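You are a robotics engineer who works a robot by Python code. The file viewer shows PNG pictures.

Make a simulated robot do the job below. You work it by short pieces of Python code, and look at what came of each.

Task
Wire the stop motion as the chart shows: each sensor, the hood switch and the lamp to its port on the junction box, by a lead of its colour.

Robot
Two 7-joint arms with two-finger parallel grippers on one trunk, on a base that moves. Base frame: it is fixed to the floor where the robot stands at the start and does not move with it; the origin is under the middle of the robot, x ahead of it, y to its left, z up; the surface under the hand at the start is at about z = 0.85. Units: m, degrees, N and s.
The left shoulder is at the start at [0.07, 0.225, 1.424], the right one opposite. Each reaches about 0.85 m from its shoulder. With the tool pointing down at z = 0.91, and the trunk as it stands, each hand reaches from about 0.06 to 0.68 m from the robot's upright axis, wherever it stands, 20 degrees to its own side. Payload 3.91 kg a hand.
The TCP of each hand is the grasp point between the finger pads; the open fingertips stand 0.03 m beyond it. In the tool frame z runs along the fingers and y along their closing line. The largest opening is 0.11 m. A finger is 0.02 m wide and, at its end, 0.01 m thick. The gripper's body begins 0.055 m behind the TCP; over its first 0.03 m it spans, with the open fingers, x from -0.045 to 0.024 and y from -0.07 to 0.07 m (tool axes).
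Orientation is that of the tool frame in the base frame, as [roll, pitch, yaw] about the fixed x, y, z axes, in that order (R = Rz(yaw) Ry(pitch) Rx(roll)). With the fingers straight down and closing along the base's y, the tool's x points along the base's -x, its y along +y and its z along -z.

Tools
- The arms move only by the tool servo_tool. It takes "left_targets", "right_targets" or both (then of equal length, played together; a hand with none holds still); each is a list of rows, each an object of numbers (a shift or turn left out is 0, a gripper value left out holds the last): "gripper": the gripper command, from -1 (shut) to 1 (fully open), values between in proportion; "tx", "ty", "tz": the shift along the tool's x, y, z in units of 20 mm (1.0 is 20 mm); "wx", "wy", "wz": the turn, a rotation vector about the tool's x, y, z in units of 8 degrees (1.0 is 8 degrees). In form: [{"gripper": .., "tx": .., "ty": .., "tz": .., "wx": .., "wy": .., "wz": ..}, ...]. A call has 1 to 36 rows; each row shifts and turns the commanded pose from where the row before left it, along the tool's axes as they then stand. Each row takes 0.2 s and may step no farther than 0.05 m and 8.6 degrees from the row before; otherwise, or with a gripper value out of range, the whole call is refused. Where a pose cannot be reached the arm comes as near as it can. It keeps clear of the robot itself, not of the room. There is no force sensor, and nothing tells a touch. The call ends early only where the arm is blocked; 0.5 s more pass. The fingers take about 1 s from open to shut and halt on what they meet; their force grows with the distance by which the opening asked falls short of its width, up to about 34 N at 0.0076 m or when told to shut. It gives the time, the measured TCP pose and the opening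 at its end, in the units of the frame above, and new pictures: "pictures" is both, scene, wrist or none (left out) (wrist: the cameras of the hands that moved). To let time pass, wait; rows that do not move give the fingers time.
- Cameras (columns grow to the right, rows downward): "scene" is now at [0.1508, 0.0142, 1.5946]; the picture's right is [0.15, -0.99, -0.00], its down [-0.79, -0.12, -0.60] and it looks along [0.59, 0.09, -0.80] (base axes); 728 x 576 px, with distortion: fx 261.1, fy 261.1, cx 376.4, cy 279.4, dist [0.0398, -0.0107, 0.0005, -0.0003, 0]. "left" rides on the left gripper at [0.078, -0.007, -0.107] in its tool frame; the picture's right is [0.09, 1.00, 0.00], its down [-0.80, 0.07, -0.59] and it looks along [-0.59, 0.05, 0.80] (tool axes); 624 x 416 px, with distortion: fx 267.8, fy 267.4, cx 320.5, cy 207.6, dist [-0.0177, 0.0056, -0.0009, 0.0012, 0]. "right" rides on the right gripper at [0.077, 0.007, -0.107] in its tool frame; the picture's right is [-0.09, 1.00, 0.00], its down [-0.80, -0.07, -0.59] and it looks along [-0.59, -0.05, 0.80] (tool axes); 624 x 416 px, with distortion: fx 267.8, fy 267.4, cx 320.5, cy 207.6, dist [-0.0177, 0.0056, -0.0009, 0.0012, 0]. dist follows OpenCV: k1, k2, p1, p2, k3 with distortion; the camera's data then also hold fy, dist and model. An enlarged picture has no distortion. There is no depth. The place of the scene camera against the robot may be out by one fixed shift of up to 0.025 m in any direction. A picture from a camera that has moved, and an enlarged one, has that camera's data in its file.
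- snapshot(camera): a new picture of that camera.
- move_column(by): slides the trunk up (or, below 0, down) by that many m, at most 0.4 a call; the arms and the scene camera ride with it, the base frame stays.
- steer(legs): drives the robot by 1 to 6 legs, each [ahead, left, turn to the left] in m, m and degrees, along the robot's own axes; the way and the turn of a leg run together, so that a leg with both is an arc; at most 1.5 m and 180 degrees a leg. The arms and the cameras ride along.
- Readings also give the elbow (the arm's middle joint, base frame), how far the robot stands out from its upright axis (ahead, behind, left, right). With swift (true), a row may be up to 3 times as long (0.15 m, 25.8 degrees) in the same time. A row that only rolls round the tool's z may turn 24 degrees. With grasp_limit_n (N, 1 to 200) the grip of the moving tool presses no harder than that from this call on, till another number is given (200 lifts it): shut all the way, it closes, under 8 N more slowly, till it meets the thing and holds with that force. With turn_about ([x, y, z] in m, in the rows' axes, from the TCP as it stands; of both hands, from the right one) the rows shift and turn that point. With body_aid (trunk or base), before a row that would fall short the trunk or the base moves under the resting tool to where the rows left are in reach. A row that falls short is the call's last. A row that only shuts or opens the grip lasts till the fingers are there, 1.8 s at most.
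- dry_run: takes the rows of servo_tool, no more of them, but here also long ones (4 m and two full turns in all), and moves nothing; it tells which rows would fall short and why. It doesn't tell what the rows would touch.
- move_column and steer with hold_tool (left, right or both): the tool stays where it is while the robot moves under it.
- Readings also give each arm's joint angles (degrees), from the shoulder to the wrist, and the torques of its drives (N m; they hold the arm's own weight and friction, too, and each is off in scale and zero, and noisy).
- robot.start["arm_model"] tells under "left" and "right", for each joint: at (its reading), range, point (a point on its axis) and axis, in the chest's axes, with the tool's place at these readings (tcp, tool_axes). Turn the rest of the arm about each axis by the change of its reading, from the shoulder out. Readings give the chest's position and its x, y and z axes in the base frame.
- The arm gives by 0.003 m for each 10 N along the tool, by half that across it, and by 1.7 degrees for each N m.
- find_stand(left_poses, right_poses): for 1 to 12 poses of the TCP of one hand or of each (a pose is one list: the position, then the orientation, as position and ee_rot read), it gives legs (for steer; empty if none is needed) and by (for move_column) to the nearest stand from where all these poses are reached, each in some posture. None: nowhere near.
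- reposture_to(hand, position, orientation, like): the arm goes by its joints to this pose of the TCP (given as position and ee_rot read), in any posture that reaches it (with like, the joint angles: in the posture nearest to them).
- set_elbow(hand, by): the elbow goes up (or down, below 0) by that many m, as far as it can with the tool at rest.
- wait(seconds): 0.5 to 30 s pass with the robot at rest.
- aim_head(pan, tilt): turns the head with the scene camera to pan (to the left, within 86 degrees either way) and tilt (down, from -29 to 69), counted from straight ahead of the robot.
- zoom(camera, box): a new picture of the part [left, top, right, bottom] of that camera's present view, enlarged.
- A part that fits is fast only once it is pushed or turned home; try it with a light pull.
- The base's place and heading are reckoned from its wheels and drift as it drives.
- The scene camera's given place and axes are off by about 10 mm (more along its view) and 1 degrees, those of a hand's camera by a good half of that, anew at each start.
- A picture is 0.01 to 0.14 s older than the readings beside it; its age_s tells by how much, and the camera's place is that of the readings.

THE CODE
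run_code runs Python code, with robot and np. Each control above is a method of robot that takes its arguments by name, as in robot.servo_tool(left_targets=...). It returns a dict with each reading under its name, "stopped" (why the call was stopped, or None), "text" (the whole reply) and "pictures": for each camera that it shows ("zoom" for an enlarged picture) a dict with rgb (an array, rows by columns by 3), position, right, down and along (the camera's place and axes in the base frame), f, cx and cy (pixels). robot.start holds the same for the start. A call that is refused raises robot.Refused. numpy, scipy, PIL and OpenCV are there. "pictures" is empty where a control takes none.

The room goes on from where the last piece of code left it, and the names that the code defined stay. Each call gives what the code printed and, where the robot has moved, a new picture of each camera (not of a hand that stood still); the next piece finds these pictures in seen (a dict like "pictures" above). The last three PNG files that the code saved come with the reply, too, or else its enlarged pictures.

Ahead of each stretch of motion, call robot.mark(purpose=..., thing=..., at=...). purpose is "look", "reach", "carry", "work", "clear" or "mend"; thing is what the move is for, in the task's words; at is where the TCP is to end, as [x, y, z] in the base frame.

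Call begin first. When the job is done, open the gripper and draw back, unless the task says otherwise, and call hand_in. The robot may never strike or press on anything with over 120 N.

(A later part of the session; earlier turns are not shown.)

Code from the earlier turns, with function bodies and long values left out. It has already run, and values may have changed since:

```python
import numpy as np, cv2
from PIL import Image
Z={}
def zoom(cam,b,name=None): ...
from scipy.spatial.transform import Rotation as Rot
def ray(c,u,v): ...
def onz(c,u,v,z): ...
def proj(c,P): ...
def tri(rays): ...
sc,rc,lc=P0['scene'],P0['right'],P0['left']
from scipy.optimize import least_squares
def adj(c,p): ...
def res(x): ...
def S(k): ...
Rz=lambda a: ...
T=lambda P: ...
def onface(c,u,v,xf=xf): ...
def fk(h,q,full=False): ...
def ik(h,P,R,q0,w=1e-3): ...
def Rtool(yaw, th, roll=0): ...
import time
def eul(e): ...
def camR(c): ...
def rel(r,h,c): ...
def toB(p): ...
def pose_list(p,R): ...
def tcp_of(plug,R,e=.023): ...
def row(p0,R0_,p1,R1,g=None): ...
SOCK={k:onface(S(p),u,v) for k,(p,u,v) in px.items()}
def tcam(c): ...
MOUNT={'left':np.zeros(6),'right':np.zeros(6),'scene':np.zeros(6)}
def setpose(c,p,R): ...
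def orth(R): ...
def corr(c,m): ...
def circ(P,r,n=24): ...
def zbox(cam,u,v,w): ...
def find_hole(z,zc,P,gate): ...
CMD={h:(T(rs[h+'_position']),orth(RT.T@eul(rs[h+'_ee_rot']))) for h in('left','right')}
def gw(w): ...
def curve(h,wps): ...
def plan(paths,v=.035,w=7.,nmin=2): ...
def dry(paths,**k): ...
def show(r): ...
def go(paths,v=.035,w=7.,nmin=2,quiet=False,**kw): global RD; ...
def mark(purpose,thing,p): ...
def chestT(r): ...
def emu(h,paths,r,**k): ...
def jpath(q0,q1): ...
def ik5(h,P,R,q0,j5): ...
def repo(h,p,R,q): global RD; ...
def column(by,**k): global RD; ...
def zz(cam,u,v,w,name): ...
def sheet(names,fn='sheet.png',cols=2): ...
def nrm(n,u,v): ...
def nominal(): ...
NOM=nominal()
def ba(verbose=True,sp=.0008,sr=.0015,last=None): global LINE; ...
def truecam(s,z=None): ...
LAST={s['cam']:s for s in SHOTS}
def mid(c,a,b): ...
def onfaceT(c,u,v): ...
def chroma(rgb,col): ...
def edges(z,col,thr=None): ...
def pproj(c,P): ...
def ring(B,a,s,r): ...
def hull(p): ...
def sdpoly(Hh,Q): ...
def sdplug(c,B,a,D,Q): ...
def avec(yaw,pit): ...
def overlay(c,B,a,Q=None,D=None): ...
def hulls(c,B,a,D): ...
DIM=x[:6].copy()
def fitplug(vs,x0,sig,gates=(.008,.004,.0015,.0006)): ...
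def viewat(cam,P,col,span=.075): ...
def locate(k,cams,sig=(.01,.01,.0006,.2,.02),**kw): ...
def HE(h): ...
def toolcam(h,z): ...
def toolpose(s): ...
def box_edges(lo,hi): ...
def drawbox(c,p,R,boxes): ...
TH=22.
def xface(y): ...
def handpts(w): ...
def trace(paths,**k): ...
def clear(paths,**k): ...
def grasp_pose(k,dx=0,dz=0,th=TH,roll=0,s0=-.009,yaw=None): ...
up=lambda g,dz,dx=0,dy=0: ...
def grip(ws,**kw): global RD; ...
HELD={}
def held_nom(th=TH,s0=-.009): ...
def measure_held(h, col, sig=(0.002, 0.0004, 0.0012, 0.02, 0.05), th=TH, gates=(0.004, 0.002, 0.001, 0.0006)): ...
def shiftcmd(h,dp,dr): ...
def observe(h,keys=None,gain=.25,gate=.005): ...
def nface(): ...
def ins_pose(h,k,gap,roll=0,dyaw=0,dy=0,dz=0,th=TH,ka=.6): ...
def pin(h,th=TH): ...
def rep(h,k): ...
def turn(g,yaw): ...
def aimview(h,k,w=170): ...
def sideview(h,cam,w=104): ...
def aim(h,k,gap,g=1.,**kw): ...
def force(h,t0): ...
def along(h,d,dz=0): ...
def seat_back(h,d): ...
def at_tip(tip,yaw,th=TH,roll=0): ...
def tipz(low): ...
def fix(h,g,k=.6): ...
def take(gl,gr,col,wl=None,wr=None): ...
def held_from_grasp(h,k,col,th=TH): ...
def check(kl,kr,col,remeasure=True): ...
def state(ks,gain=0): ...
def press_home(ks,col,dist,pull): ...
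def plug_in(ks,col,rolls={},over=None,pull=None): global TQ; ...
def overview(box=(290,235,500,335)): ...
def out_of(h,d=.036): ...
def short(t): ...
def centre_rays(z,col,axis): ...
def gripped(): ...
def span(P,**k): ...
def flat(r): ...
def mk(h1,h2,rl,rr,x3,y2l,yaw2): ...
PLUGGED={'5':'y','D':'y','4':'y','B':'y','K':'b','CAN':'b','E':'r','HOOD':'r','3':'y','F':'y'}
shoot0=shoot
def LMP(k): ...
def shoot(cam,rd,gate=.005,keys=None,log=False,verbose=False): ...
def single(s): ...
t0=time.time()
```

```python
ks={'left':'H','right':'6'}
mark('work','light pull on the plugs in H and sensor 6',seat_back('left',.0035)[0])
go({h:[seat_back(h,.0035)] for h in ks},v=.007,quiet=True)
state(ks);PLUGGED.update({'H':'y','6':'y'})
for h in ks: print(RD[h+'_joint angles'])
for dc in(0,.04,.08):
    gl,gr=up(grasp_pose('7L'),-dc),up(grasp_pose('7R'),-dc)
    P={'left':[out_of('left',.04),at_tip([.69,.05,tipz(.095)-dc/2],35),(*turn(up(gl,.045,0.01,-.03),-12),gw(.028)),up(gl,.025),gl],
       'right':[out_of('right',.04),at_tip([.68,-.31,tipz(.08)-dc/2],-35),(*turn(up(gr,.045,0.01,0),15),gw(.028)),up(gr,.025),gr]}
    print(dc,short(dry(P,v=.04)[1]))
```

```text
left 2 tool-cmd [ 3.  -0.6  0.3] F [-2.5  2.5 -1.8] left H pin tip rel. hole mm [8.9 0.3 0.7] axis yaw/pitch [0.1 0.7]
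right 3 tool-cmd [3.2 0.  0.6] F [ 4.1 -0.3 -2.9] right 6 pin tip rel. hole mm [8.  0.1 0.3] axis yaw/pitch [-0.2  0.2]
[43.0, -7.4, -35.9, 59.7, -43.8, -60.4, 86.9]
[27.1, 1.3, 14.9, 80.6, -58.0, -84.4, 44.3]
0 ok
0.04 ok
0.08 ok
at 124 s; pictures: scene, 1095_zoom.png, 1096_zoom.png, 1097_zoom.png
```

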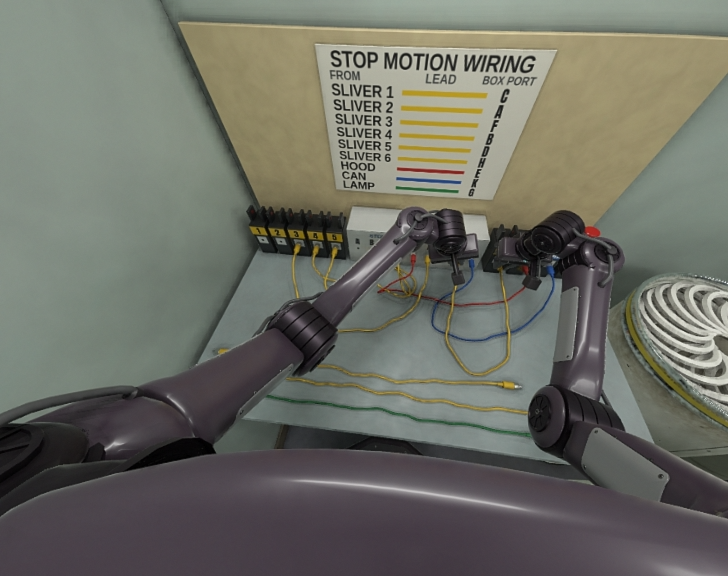

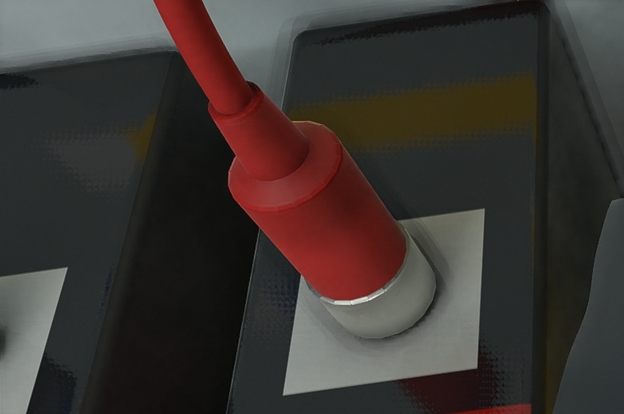

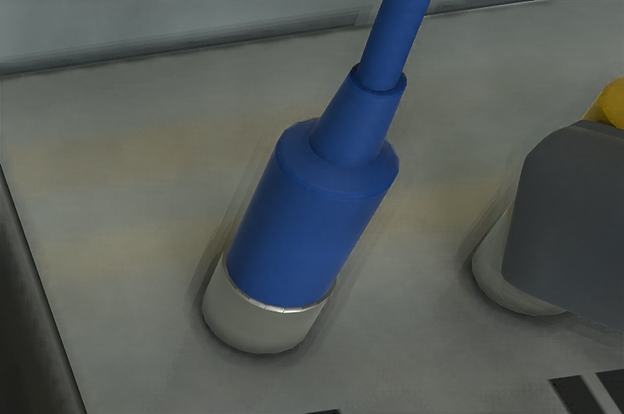

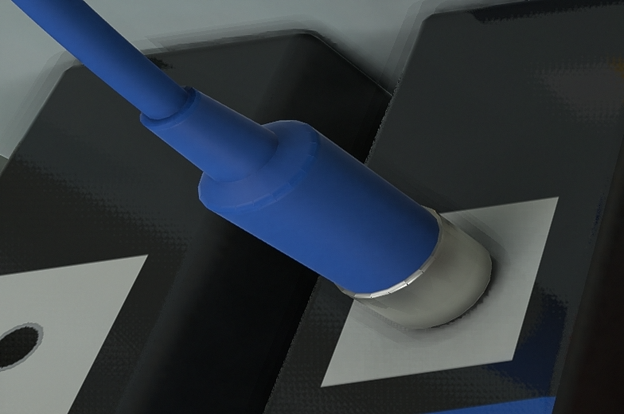

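```python
s0=corr(tcam(sc),MOUNT['scene']);r0=corr(tcam(rc),MOUNT['right'])
print('can1 centre',tri([ray(s0,616,419),ray(r0,42,32)]),'can2',tri([ray(s0,593,265),ray(r0,97,241)]))
for dc in(0,.04,.06):
  for kl,kr,rl,rr in(('1','C',14,0),('2','A',5,12),('2','A',5,18),('G','LAMP',-8,0),('G','LAMP',-12,0)):
    P={'left':[out_of('left',.04),at_tip([.66,.2,tipz(.09)-dc],30),up(ins_pose('left',kl,.04,roll=rl),-dc),up(ins_pose('left',kl,-.02,roll=rl),-dc)],
       'right':[out_of('right',.04),at_tip([.66,-.3,tipz(.09)-dc],-30),up(ins_pose('right',kr,.04,roll=rr),-dc),up(ins_pose('right',kr,-.02,roll=rr),-dc)]}
    print(dc,kl,kr,rl,rr,short(dry(P,v=.048,w=8.3)[1]))
```

```text
can1 centre (array([ 0.2175, -0.6391,  0.7889]), [np.float64(0.009039121316806537), np.float64(0.009039121316806653)]) can2 (array([ 0.4607, -0.49  ,  1.1116]), [np.float64(0.0393293122056287), np.float64(0.03932931220562884)])
0 1 C 14 0 left row 8, 9, 10, 12 joint 5, 7 at its end (1 is at the shoulder) 0.01
0 2 A 5 12 left row 9, 10, 12, 13 joint 5, 7 at its end (1 is at the shoulder) 0.04
0 2 A 5 18 left row 9, 10, 12, 13 joint 5, 7 at its end (1 is at the shoulder) 0.04
0 G LAMP -8 0 left row 11, 12, 13 joint 5, 7 at its end (1 is at the shoulder) 0.031
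0 G LAMP -12 0 left row 11, 12, 13 joint 5, 7 at its end (1 is at the shoulder) 0.021
0.04 1 C 14 0 ok
0.04 2 A 5 12 ok
0.04 2 A 5 18 ok
0.04 G LAMP -8 0 ok
0.04 G LAMP -12 0 ok
0.06 1 C 14 0 ok
0.06 2 A 5 12 right row 28 the arm would meet the robot's body 0.008
0.06 2 A 5 18 ok
0.06 G LAMP -8 0 ok
0.06 G LAMP -12 0 ok
at 124 s; pictures: scene
```

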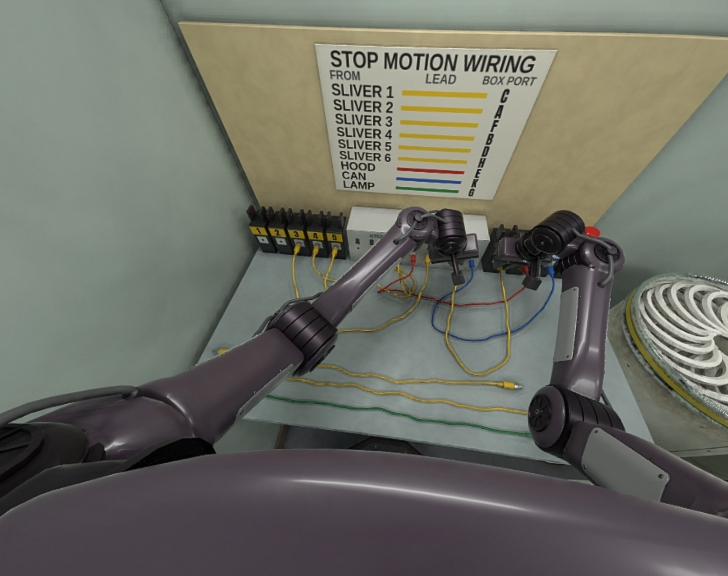

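```python
mark('clear','plugs in port H and sensor 6',CMD['left'][0]+[0,0,.04])
grip({'left':.022,'right':.024})
column(.04)
gl,gr=grasp_pose('7L'),grasp_pose('7R')
P={'left':[at_tip([.70,.02,tipz(.095)],30,TH,-5),(*turn(up(gl,.045,0.01,-.03),-12),gw(.028)),up(gl,.025)],
   'right':[at_tip([.69,-.31,tipz(.08)],-30),(*turn(up(gr,.045,0.01,0),15),gw(.028)),up(gr,.025)]}
clear(P,v=.04)
mark('reach','yellow lead plugs',gl[0])
go(P,v=.04)
observe('left');observe('right')
sheet([locate('7L',['left']),locate('7R',['right'])])
def armpts(h,q=None):
    c,Rc=chestT(RD);return fk(h,RD[h+'_joint angles'] if q is None else q,True)[2][3:6]@Rc.T+c
print(armpts('left'),armpts('right'))
c,Rc=chestT(RD);qq=np.array(RD['left_joint angles']);p,R=fk('left',qq)
for j5 in(-30,-20,-10,0,10,20):
    qq,e=ik5('left',p,R,qq,j5);print(qq.round(0),armpts('left',qq).round(3).tolist())
```

```text
left [ 0.8205 -0.1715  0.9341] err mm [-1.9  1.2 -0. ] deg [ 0.3 -0.   0.2] w 0.0219 q [42.9, -7.7, -35.5, 59.7, -44.4, -61.4, 87.3] elb [0.49 0.12 1.08]
right [ 0.8252 -0.2992  0.9331] err mm [ 1.8  0.4 -1.3] deg [ 0.1  0.  -0. ] w 0.0236 q [26.7, 1.4, 14.9, 80.9, -58.0, -84.1, 44.4] elb [ 0.43 -0.29  1.03]
t 125.6 chest [ 0.2133 -0.054   1.29  ] stopped None
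left [ 0.8216 -0.1717  0.9739] err mm [-0.8  1.  -0.2] deg [0.4 0.1 0.1] w 0.0219 q [42.8, -7.6, -35.4, 59.9, -44.6, -61.6, 87.3] elb [0.49 0.12 1.12]
right [ 0.8252 -0.2988  0.9729] err mm [ 1.9  0.7 -1.5] deg [ 0.1  0.  -0. ] w 0.0236 q [27.0, 1.7, 14.8, 80.6, -59.8, -84.0, 46.1] elb [ 0.43 -0.29  1.07]
t 126.7 chest [ 0.2142 -0.0551  1.3273] stopped None
left clear mm panel/table/wall [27.2 26.  59.8] | right clear mm panel/table/wall [ 28.6  26.  572.7] | (18, 'every row is in reach')
left [0.5305 0.3606 0.9087] err mm [-2.4  1.   0.6] deg [-0.1 -0.2  0.1] w 0.0278 q [-21.2, 9.4, 24.5, 118.3, -39.1, -96.1, 110.0] elb [0.19 0.23 1.05]
right [ 0.537  -0.276   0.9069] err mm [ 0.6  2.1 -1.2] deg [-0.2 -0.   0.2] w 0.028 q [-15.0, 17.0, -15.0, 120.2, -28.0, -109.9, 134.9] elb [ 0.22 -0.36  1.05]
t 131.7 chest [ 0.2109 -0.0517  1.3286] stopped None
left sees [] e [-0.2 -0.4  0.9] cost 2.0 tool-cmd [-2.   1.6 -0.9] [-0.1  -0.19  0.03]
right sees [] e [-0.3  0.3 -0.4] cost 0.8 tool-cmd [ 1.1  1.7 -0.6] [-0.15 -0.01  0.19]
7L [0.5319 0.3789 0.8576] [90.7 -0.2] [(544, 0.15)]
7R [ 0.5362 -0.2973  0.8576] [-89.5  -0.2] [(555, 0.12)]
[[0.1891 0.2307 1.0474]
 [0.4588 0.3169 1.0863]
 [0.529  0.2906 1.0845]] [[ 0.2203 -0.3594  1.0455]
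 [ 0.486  -0.2602  1.0791]
 [ 0.5354 -0.204   1.0842]]
[-23.  11.  22. 119. -30. -95. 104.] [[0.182, 0.24, 1.052], [0.457, 0.31, 1.085], [0.529, 0.291, 1.084]]
[-25.  13.  19. 119. -20. -95.  98.] [[0.175, 0.25, 1.057], [0.455, 0.303, 1.082], [0.529, 0.291, 1.084]]
[-26.  16.  16. 120. -10. -95.  92.] [[0.171, 0.26, 1.061], [0.454, 0.295, 1.08], [0.529, 0.291, 1.084]]
[-27.  18.  14. 120.   0. -95.  86.] [[0.169, 0.27, 1.066], [0.454, 0.288, 1.077], [0.529, 0.291, 1.084]]
[-27.  20.  10. 120.  10. -95.  80.] [[0.17, 0.281, 1.07], [0.455, 0.281, 1.074], [0.529, 0.291, 1.084]]
[-27.  23.   7. 119.  20. -95.  74.] [[0.172, 0.292, 1.074], [0.457, 0.274, 1.071], [0.529, 0.291, 1.084]]
at 132 s; pictures: scene, right, left, sheet.png
```

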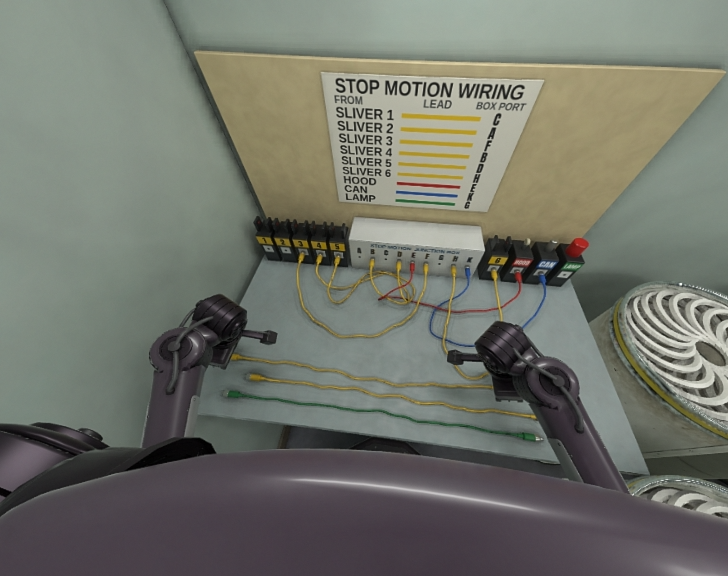

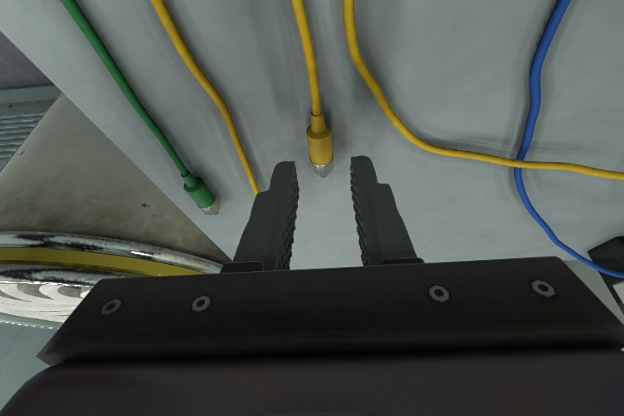

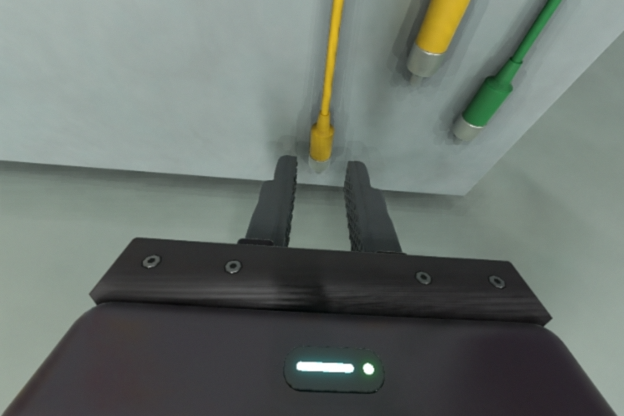

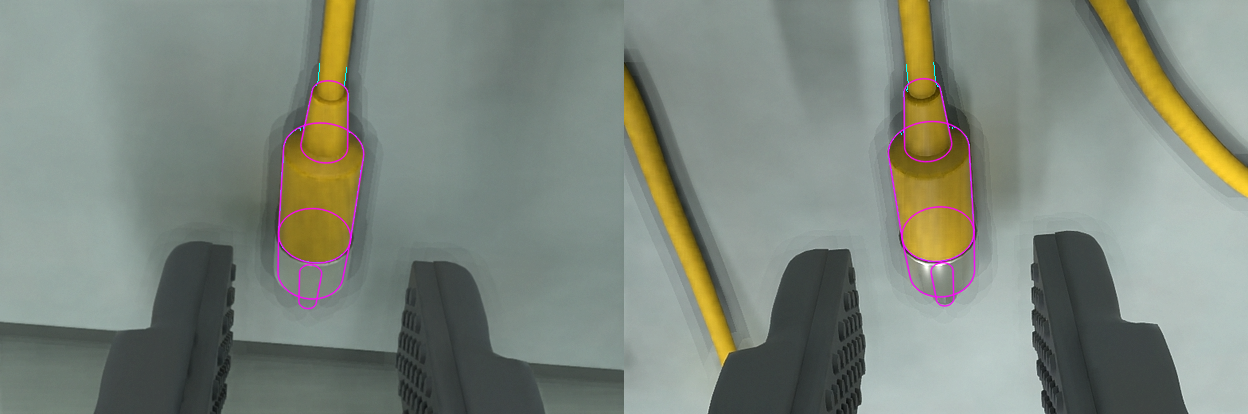

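```python
mark('reach','yellow lead plugs',grasp_pose('7L')[0])
RD=robot.set_elbow(hand='left',by=.022);show(RD)
observe('left');observe('right',gain=0);locate('7L',['left'])
take(grasp_pose('7L',dz=-.0004),grasp_pose('7R',dz=-.0004),'y')
sheet([held_from_grasp('left','7L','y'),held_from_grasp('right','7R','y')],'h.png')
RL=14
P={'left':[turn(up(CMD['left'],.028,.015,-.02),-6),at_tip([.64,.335,tipz(.07)],45,TH,5),at_tip([.73,.36,tipz(.075)],12,TH,RL),ins_pose('left','1',.05,dy=-.004,dz=.008,roll=RL),ins_pose('left','1',.028,roll=RL),ins_pose('left','1',.009,roll=RL)],
   'right':[turn(up(CMD['right'],.028,.012,.025),8),at_tip([.63,-.13,tipz(.085)],-42),at_tip([.73,-.005,tipz(.10)],-8),ins_pose('right','C',.05,dz=.028),ins_pose('right','C',.028,dz=.002),ins_pose('right','C',.009)]}
YW=.45;clear(P,v=.033);span(P,v=.033)
for x_ in emu('left',P,RD,v=.033)[::3]: print(x_[0],armpts('left',x_[0]).round(3).tolist())
```

```text
left [0.5311 0.3607 0.9071] err mm [-1.3  0.7 -0.7] deg [-0.2 -0.   0.1] w 0.0278 q [-26.1, 16.8, 14.9, 119.7, -4.5, -94.6, 89.0] elb [0.17 0.26 1.07]
right [ 0.5369 -0.276   0.907 ] err mm [ 0.2  1.7 -0.9] deg [-0.2  0.   0.1] w 0.028 q [-15.0, 17.0, -15.0, 120.2, -28.0, -110.0, 134.9] elb [ 0.22 -0.36  1.05]
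t 132.8 chest [ 0.2107 -0.0515  1.3283] stopped None
left sees [] e [-0.1  0.2  0.6] cost 1.0 tool-cmd [-0.9  0.4 -1.8] [-0.19 -0.09  0.08]
right sees [] e [-0.3  0.3 -0.4] cost 0.7 tool-cmd [ 0.7  1.3 -0.4] [-0.12  0.    0.14]
7L [0.5325 0.3775 0.8573] [90.7 -0.4] [(545, 0.17)]
left clear mm panel/table/wall [263.1   1.3  60.2] | right clear mm panel/table/wall [263.7   0.8 574.2] | (3, 'every row is in reach')
left [0.531  0.3568 0.8836] err mm [-2.2 -0.3  0.2] deg [-0.1 -0.1 -0.1] w 0.013 q [-26.3, 18.5, 12.0, 116.3, -3.7, -91.7, 91.9] elb [0.17 0.27 1.07]
right [ 0.5364 -0.2765  0.8824] err mm [ 0.7  1.1 -0.4] deg [0.3 0.1 0.1] w 0.0127 q [-15.0, 19.0, -16.7, 116.8, -27.7, -105.8, 137.2] elb [ 0.22 -0.37  1.05]
t 134.6 chest [ 0.2108 -0.0516  1.3283] stopped None
left sees [] e [-0.7 -0.2  0. ] cost 1.2 tool-cmd [-1.2 -0.1  0.1] [-0.16 -0.03 -0.05]
left prior [ 0.34  0.   -0.37] 0.2
left held: d vs nominal [ 1.36 -0.11 -0.07] [0.1 0.5] [(752, 0.58)]
right sees [] e [ 0.5 -0.2 -0.2] cost 0.7 tool-cmd [-0.1  1.4 -0.1] [0.27 0.08 0.04]
right prior [0.86 0.   0.42] 0.3
right held: d vs nominal [ 1.25 -0.18  0.64] [-0.3  0.5] [(841, 0.75)]
left clear mm panel/table/wall [30.1 15.6 28.2] | right clear mm panel/table/wall [ 29.9  14.6 374.4] | (17, 'every row is in reach')
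span 0.657 [0.635, 0.604, 0.579, 0.555, 0.53, 0.506]
[-25.  19.  11. 118.  -5. -94.  91.] [[0.177, 0.275, 1.064], [0.463, 0.283, 1.07], [0.537, 0.277, 1.074]]
[-19.  17.  11. 120. -12. -96.  77.] [[0.204, 0.265, 1.052], [0.486, 0.274, 1.097], [0.559, 0.26, 1.108]]
[-11.  14.  13. 117. -20. -95.  60.] [[0.242, 0.25, 1.04], [0.518, 0.28, 1.112], [0.589, 0.261, 1.127]]
[ -4.  14.  14. 110. -28. -91.  46.] [[0.278, 0.251, 1.038], [0.55, 0.295, 1.112], [0.62, 0.271, 1.124]]
[  6.  17.  15.  99. -38. -85.  32.] [[0.328, 0.266, 1.047], [0.597, 0.328, 1.121], [0.665, 0.297, 1.128]]
[ 17.  22.  11.  81. -38. -74.  23.] [[0.378, 0.289, 1.069], [0.652, 0.361, 1.111], [0.721, 0.333, 1.11]]
at 135 s; pictures: scene, right, left, h.png
```

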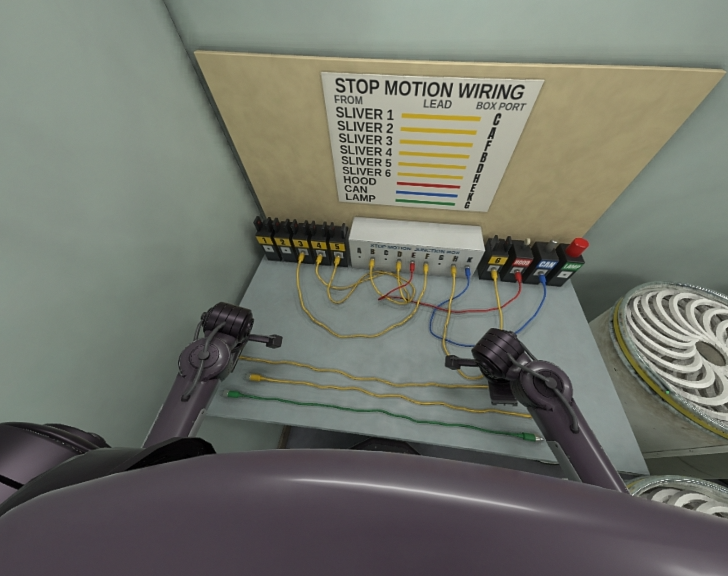

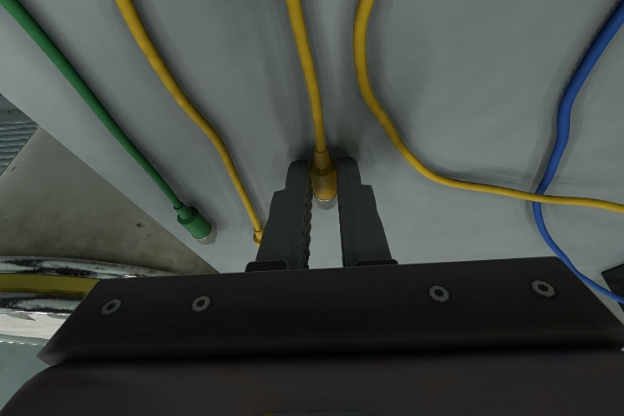

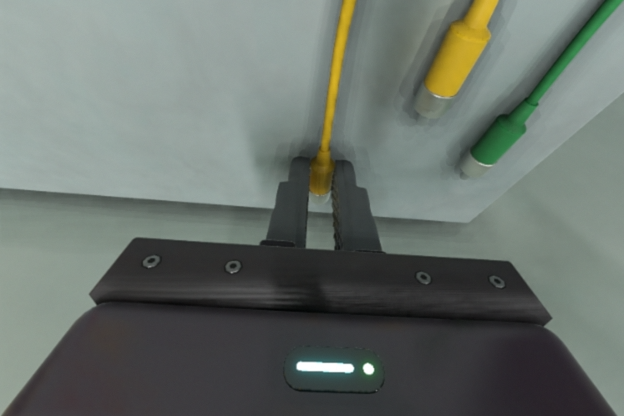

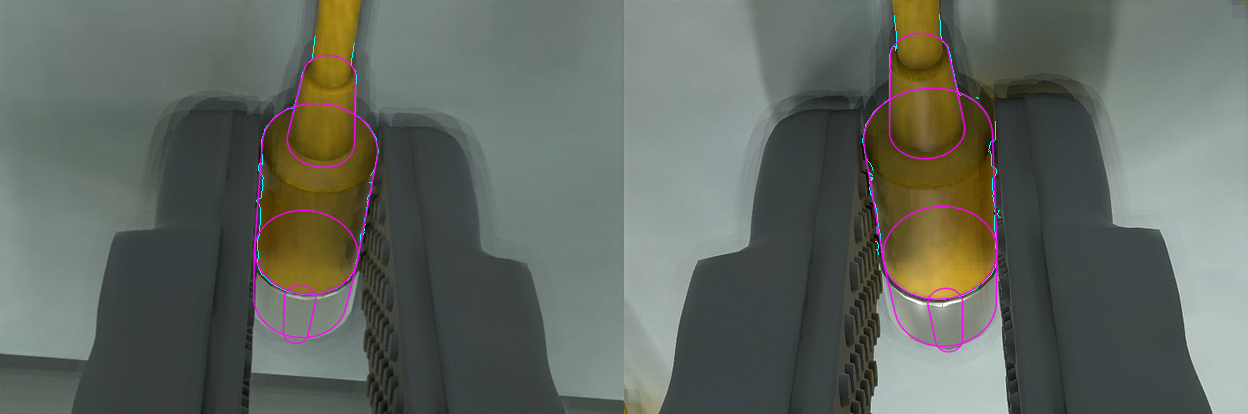

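```python
RL=18
P['left']=[turn(up(CMD['left'],.028,.015,-.02),-6),at_tip([.64,.335,tipz(.07)],45,TH,6),at_tip([.73,.36,tipz(.075)],12,TH,RL),ins_pose('left','1',.05,dy=-.004,dz=.008,roll=RL),ins_pose('left','1',.028,roll=RL),ins_pose('left','1',.009,roll=RL)]
clear(P,v=.033)
print(short(dry({'left':P['left']+[ins_pose('left','1',-.02,roll=RL)],'right':P['right']+[ins_pose('right','C',-.02)]},v=.033)[1]))
mark('carry','yellow lead to sliver sensor 1 and port C',P['left'][-1][0])
go(P,v=.033);print(armpts('left'))
check('1','C','y')
```

```text
left clear mm panel/table/wall [30.1 15.7 33.9] | right clear mm panel/table/wall [ 29.9  14.7 374.4] | (17, 'every row is in reach')
ok
left [0.8015 0.3748 0.9353] err mm [-2.6  0.4  0.7] deg [ 0.1 -0.3  0.2] w 0.0129 q [17.2, 26.3, 3.3, 80.8, -33.6, -73.0, 25.3] elb [0.38 0.3  1.08]
right [0.8077 0.0162 0.9367] err mm [ 1.5 -1.3  1.6] deg [ 0.1 -0.2  0.1] w 0.0128 q [43.8, -6.1, -43.9, 57.8, -41.9, -73.3, 83.2] elb [ 0.49 -0.23  1.13]
t 139.1 chest [ 0.2128 -0.0512  1.3287] stopped None
[[0.3787 0.3069 1.0773]
 [0.6595 0.3491 1.1096]
 [0.728  0.3193 1.1039]]
left sees ['2'] e [-0.3 -0.4  1.2] cost 3.8 tool-cmd [-0.9 -0.1  0.5] [-0.02 -0.2   0.11]
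left held: d vs nominal [-0.9  -0.48 -0.1 ] [0.4 0.7] [(550, 0.85)]
left 1 pin tip rel. hole mm [-12.1  -0.3   0.7] axis yaw/pitch [0.3 0.7]
right sees ['A', 'G', 'B*', 'D*', 'E*', 'F*'] e [ 1.3 -0.7 -1. ] cost 5.5 tool-cmd [ 1.9 -1.8  1.2] [ 0.07 -0.13  0.11]
right held: d vs nominal [ 0.88 -0.24  0.84] [-0.6  0.7] [(628, 0.43)]
right C pin tip rel. hole mm [-7.4 -1.9  1.5] axis yaw/pitch [-0.3  0.5]
at 139 s; pictures: scene, right, left, sheet.png
```

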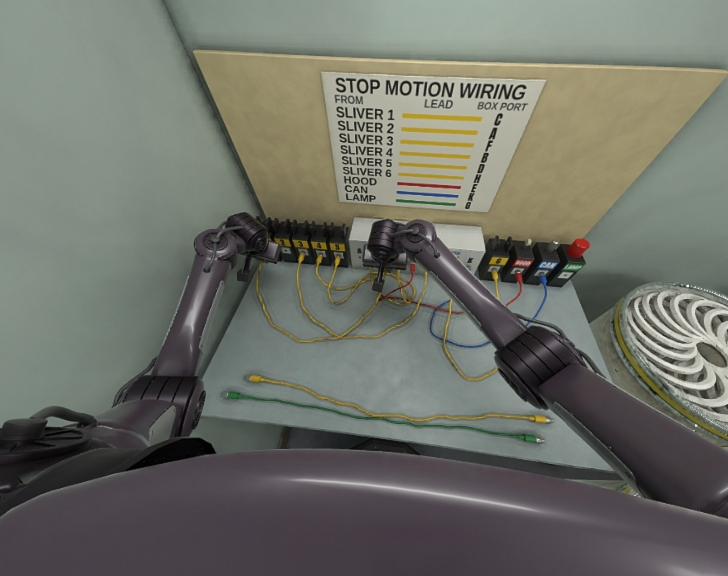

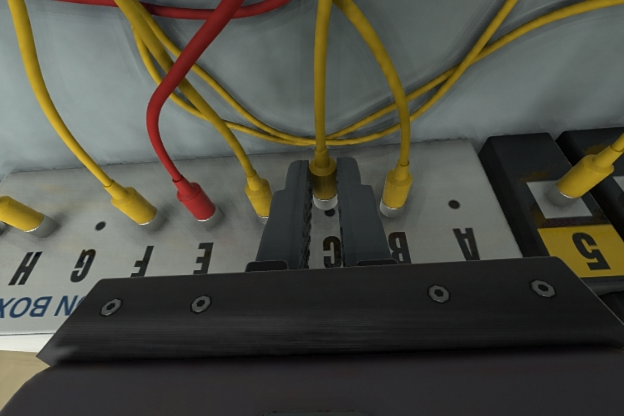

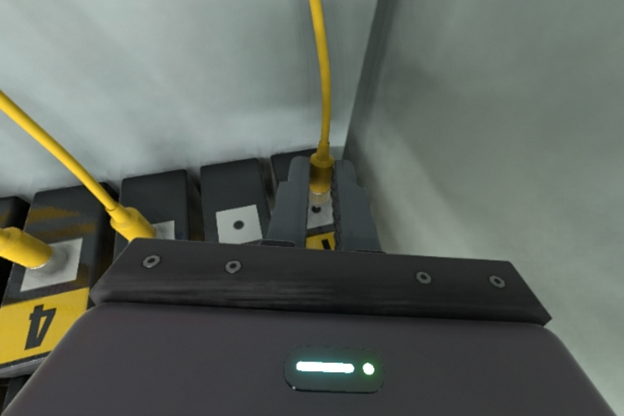

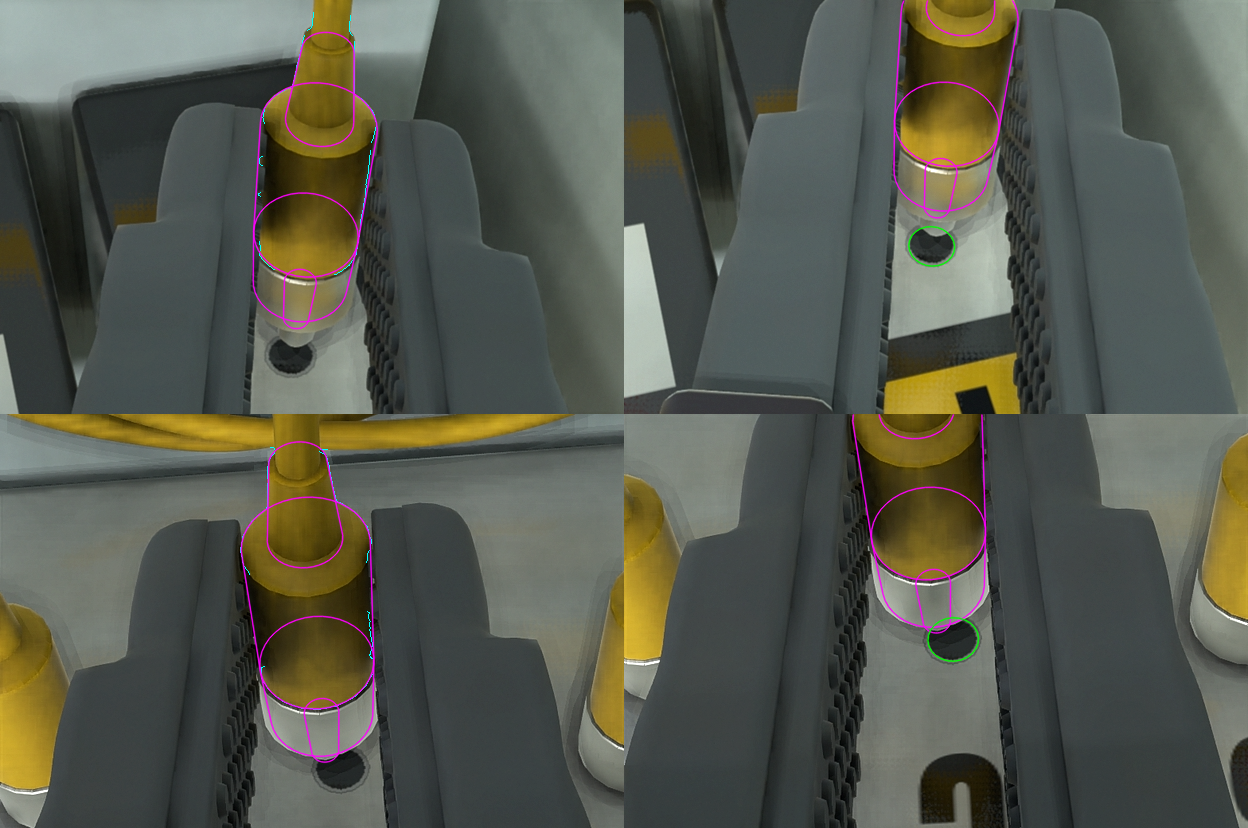

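```python
R=Rtool(0,TH);t,Rc=HE('left');c=setpose(LAST['left']['pic'],R@t,R@Rc);u,v=proj(c,HELD['left'][:3]-[.008,0,0])[0]
z=setpose(zbox('left',u,v,104),R@t,R@Rc);Q=edges(z,'y');ims=[]
for p0 in(.05,.15,.25):
    x0=np.r_[held_nom()[0]+[0,-.00015,0],0,p0];x,sel,q=fitplug([(z,Q)],x0,np.array([.005,.0003,.005,.01,.2]),(.003,.0015,.0008,.0005))
    print(((x[:3]-held_nom()[0])*1e3).round(2),np.degrees(x[3:]).round(1),q);ims.append(overlay(z,x[:3],avec(*x[3:]),sel[0][1]))
Z['hl']=z;ims.append(np.clip(z['rgb']*1.4,0,255).astype(np.uint8));sheet(ims)
observe('scene');zs=truecam(LAST['scene'],zbox('scene',*proj(truecam(LAST['scene']),SOCK['1']-[.03,0,0])[0],122));Image.fromarray(zs['rgb']).save('tmp.png')
```

```text
[ 2.6  -0.25 -1.38] [0.2 9.1] [(695, 0.33)]
[ 2.65 -0.24 -1.41] [0.2 9.3] [(698, 0.34)]
[ 2.69 -0.24 -1.43] [0.2 9.4] [(699, 0.34)]
at 139 s; pictures: sheet.png, tmp.png
```

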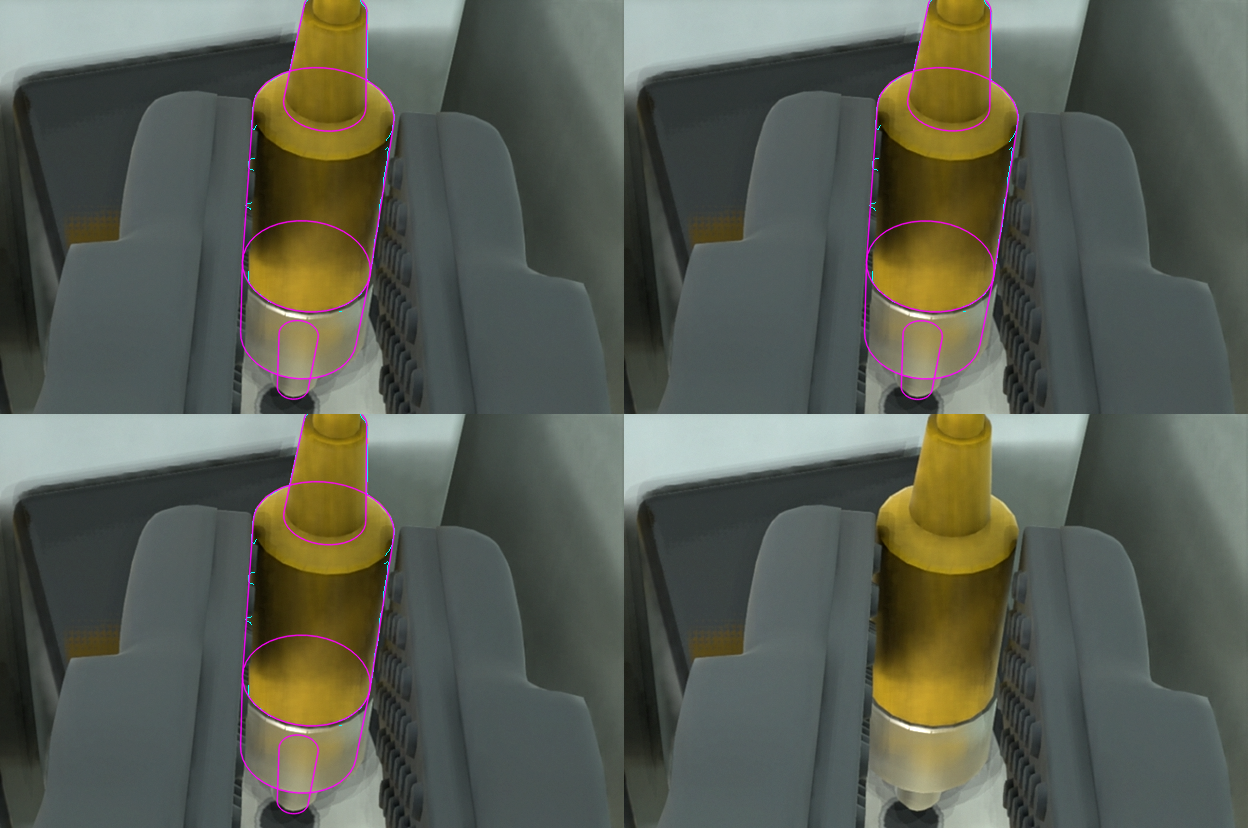

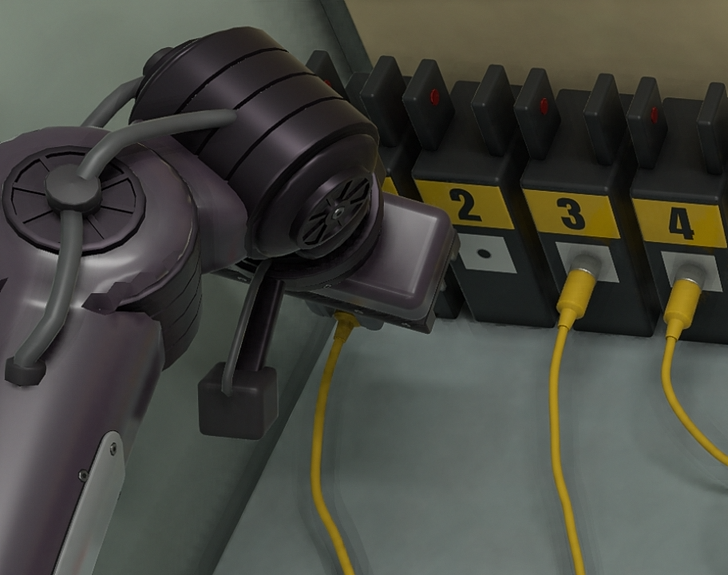

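```python
print(list(LAST['scene']['obs']))
p,Rt=toolpose(LAST['left']);W=Rt@Rtool(0,TH).T
def inN(c): return setpose(c,W.T@(c['position']-p),W.T@camR(c))
zsN=inN(zs);Qs=edges(zs,'y')
xh=x.copy()
ims=[]
for d in(-.002,0,.002,.004):
    rayN=(xh[:3]-z['position']);rayN/=np.linalg.norm(rayN);B=xh[:3]+rayN*d
    im=overlay(zsN,B,avec(*xh[3:]));u,v=pproj(zsN,B[None]-avec(*xh[3:])*.025)[0].astype(int)
    ims.append(cv2.resize(im[v-35:v+45,u-50:u+50],None,fx=5,fy=5,interpolation=cv2.INTER_CUBIC))
ims.append(cv2.resize(np.clip(zs['rgb']*1.3,0,255).astype(np.uint8)[v-35:v+45,u-50:u+50],None,fx=5,fy=5,interpolation=cv2.INTER_CUBIC))
x2,sel,q=fitplug([(z,Q),(zsN,np.repeat(Qs,6,0))],xh,np.array([.005,.0003,.005,.01,.2]),(.002,.001,.0006))
print(((x2[:3]-held_nom()[0])*1e3).round(2),np.degrees(x2[3:]).round(1),q)
sheet(ims,cols=3)
```

```text
['2', 'A', 'LAMP', 'E*', '5*']
[ 3.14 -0.21 -1.7 ] [0.2 9.8] [(740, 0.47), (576, 0.41)]
at 139 s; pictures: sheet.png
```

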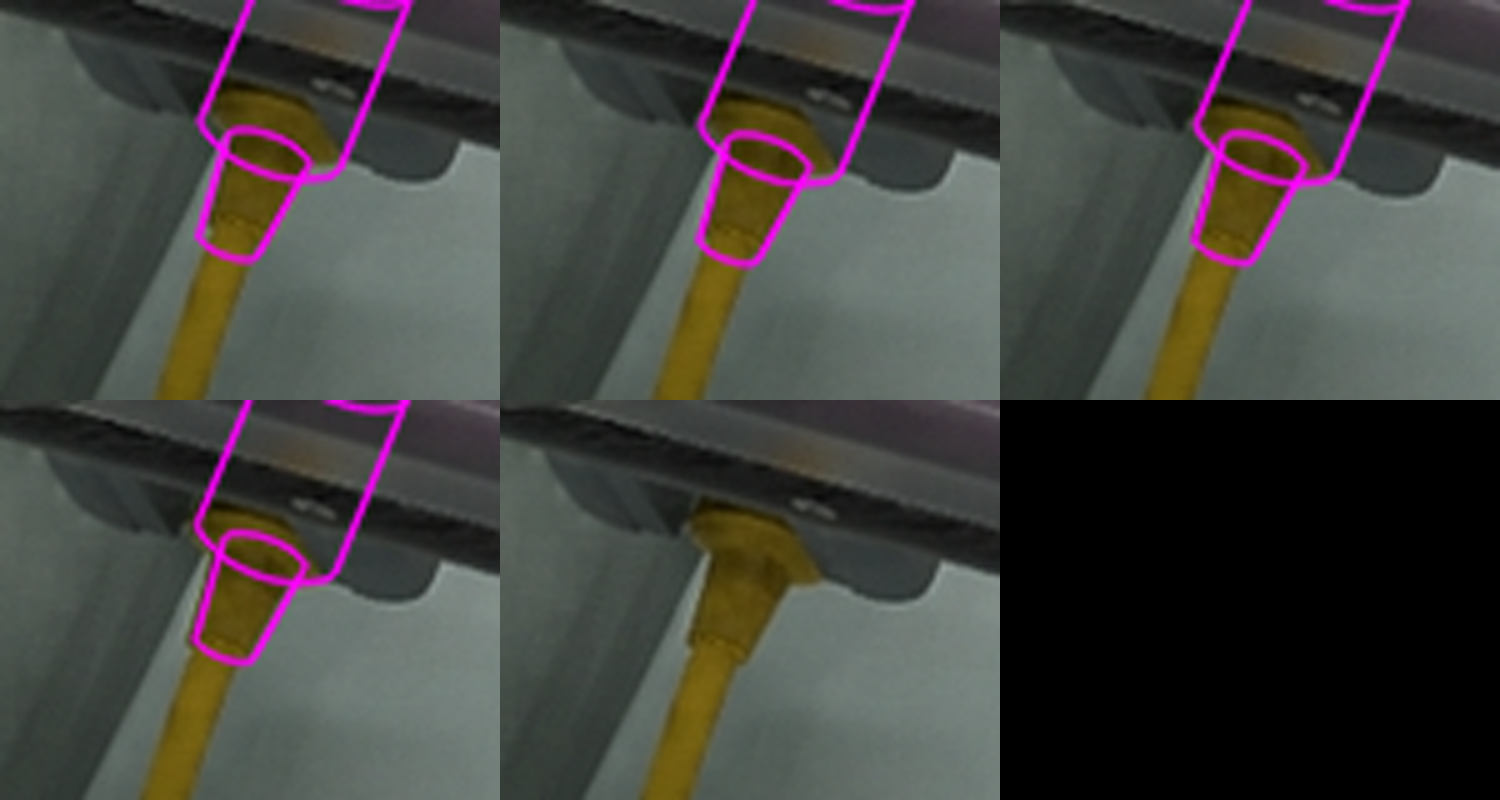

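```python
HELD['left']=np.r_[held_nom()[0]+[.0029,-.0002,-.0016],.003,np.radians(9.5)]
HELD['right']=np.r_[held_nom()[0]+[.0011,-.0002,.0006],-.005,.006]
rep('left','1');rep('right','C')
P={'left':[aim('left','1',.007,.7,roll=RL,ka=.8),aim('left','1',.003,.7,roll=RL,ka=.8)],'right':[aim('right','C',.006,.7),aim('right','C',.003,.7)]}
clear(P,v=.005,w=3);clear({'left':[aim('left','1',-.005,.7,roll=RL,ka=.8)]})
mark('carry','yellow lead to sliver sensor 1 and port C',P['left'][-1][0])
go(P,v=.005,w=3)
check('1','C','y',remeasure=False)
```

```text
left 1 pin tip rel. hole mm [-8.6 -0.6  2.2] axis yaw/pitch [-2.7  9. ]
right C pin tip rel. hole mm [-7.2 -1.8  1.2] axis yaw/pitch [-0.   0.2]
left clear mm panel/table/wall [14.8 52.1 34.5] | right clear mm panel/table/wall [ 24.8  52.5 373.3] | (5, 'every row is in reach')
left clear mm panel/table/wall [ 9.3 52.1 34.7] | (3, 'every row is in reach')
left [0.8125 0.373  0.9396] err mm [-0.3 -0.6  1.8] deg [ 0.1 -0.1 -0.2] w 0.0129 q [24.9, 23.6, 3.1, 73.1, -35.3, -81.0, 23.5] elb [0.41 0.29 1.09]
right [0.8117 0.0186 0.9332] err mm [ 0.5  0.1 -1.3] deg [ 0.1 -0.2  0.2] w 0.0128 q [45.5, -6.4, -45.3, 55.4, -42.8, -71.5, 85.1] elb [ 0.5  -0.23  1.13]
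t 141.3 chest [ 0.213  -0.0513  1.329 ] stopped None
left sees ['2', '3*'] e [-0.1 -0.2  1. ] cost 2.3 tool-cmd [ 0.8 -0.7  2. ] [ 0.03  0.02 -0.26]
left 1 pin tip rel. hole mm [-1.7 -0.8  1.6] axis yaw/pitch [-0.9  1.7]
right sees ['A', 'G', 'B*', 'D*', 'E*', 'F*'] e [ 0.8 -0.  -0.8] cost 3.7 tool-cmd [ 0.6 -0.7 -0.4] [ 0.09 -0.16  0.17]
right C pin tip rel. hole mm [-3.4  0.4 -0.9] axis yaw/pitch [-0.   0.2]
at 141 s; pictures: scene, right, left, sheet.png
```

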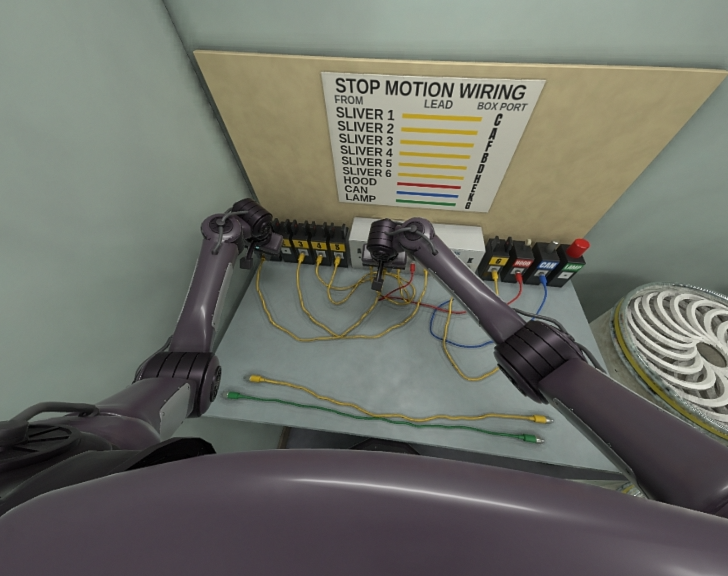

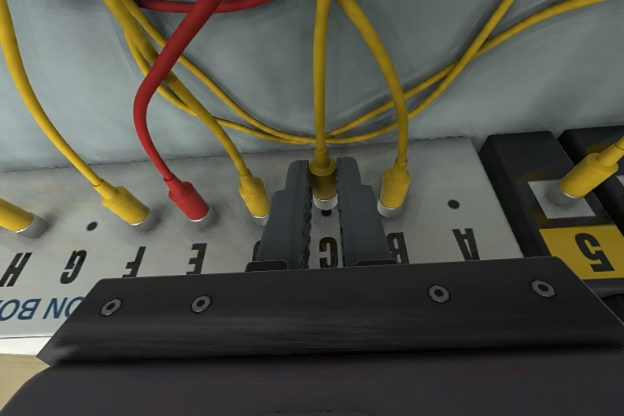

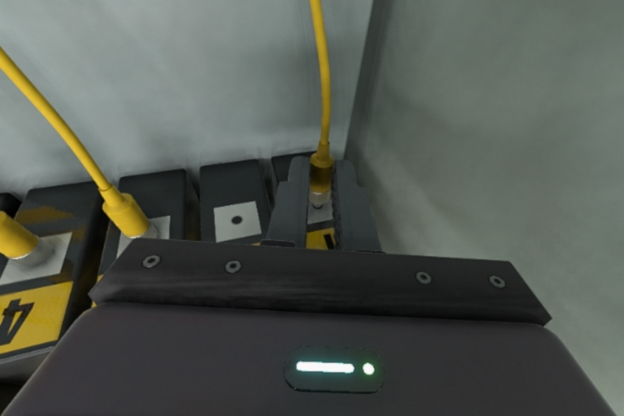

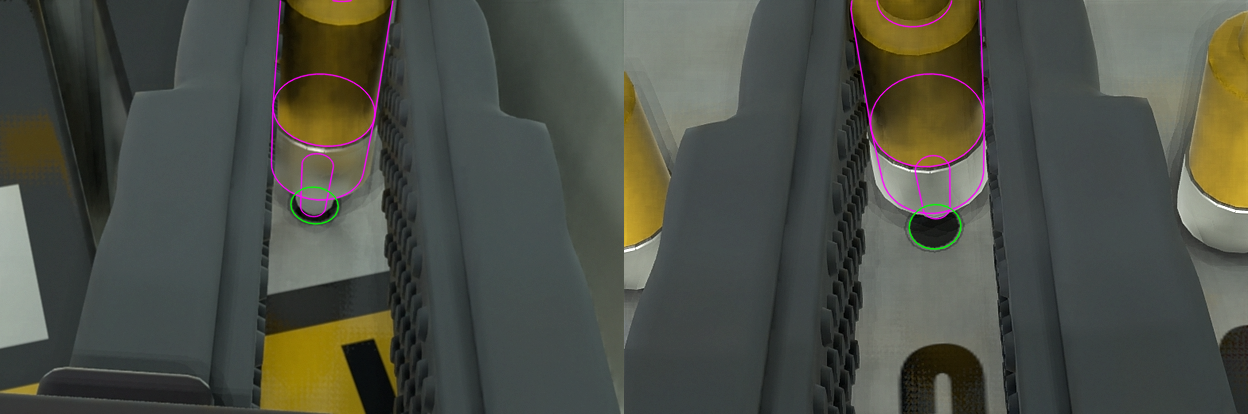

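```python
ks={'left':'1','right':'C'};TQ={h:np.array(RD[h+'_joint torques']) for h in ks}
P={'left':[aim('left','1',.002,.8,roll=RL,ka=.8),aim('left','1',-.001,.8,roll=RL,ka=.8),aim('left','1',-.007,.8,roll=RL,ka=.8)],'right':[aim('right','C',.002,.6),aim('right','C',-.001,.6),aim('right','C',-.007,.6)]}
mark('work','plugs into sliver sensor 1 and port C',P['left'][-1][0])
go(P,v=.0025)
state(ks);im=measure_held('left','y',sig=(.002,.0003,.0006,.01,.05));rep('left','1')
sheet([im,aimview('left','1',104)])
```

```text
left [0.8173 0.3735 0.9383] err mm [-4.5 -0.5  1.4] deg [0.  0.6 0.1] w 0.0129 q [27.0, 23.8, 1.4, 69.9, -34.1, -80.5, 23.3] elb [0.42 0.29 1.09]
right [0.818  0.0192 0.9355] err mm [-4.   1.3  0.2] deg [-0.2  0.6 -0.1] w 0.0127 q [47.5, -7.9, -44.6, 51.1, -42.0, -70.6, 83.5] elb [ 0.51 -0.23  1.14]
t 143.0 chest [ 0.2101 -0.0516  1.3295] stopped None
left 2 tool-cmd [-3.5 -0.4  1.1] F [10.9  3.2 -2.1] left 1 pin tip rel. hole mm [ 2.7  0.2 -0.5] axis yaw/pitch [-0.3  1.2]
right 6 tool-cmd [-2.9 -0.   0.5] F [ 8.   1.1 -0.8] right C pin tip rel. hole mm [3.6 0.  0.2] axis yaw/pitch [-0.3 -0.5]
left held: d vs nominal [ 2.95 -0.28 -0.92] [-0.1 11.9] [(634, 0.46)]
left 1 pin tip rel. hole mm [ 2.8 -0.4  0.9] axis yaw/pitch [-1.3  3.4]
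at 143 s; pictures: scene, right, left, sheet.png
```

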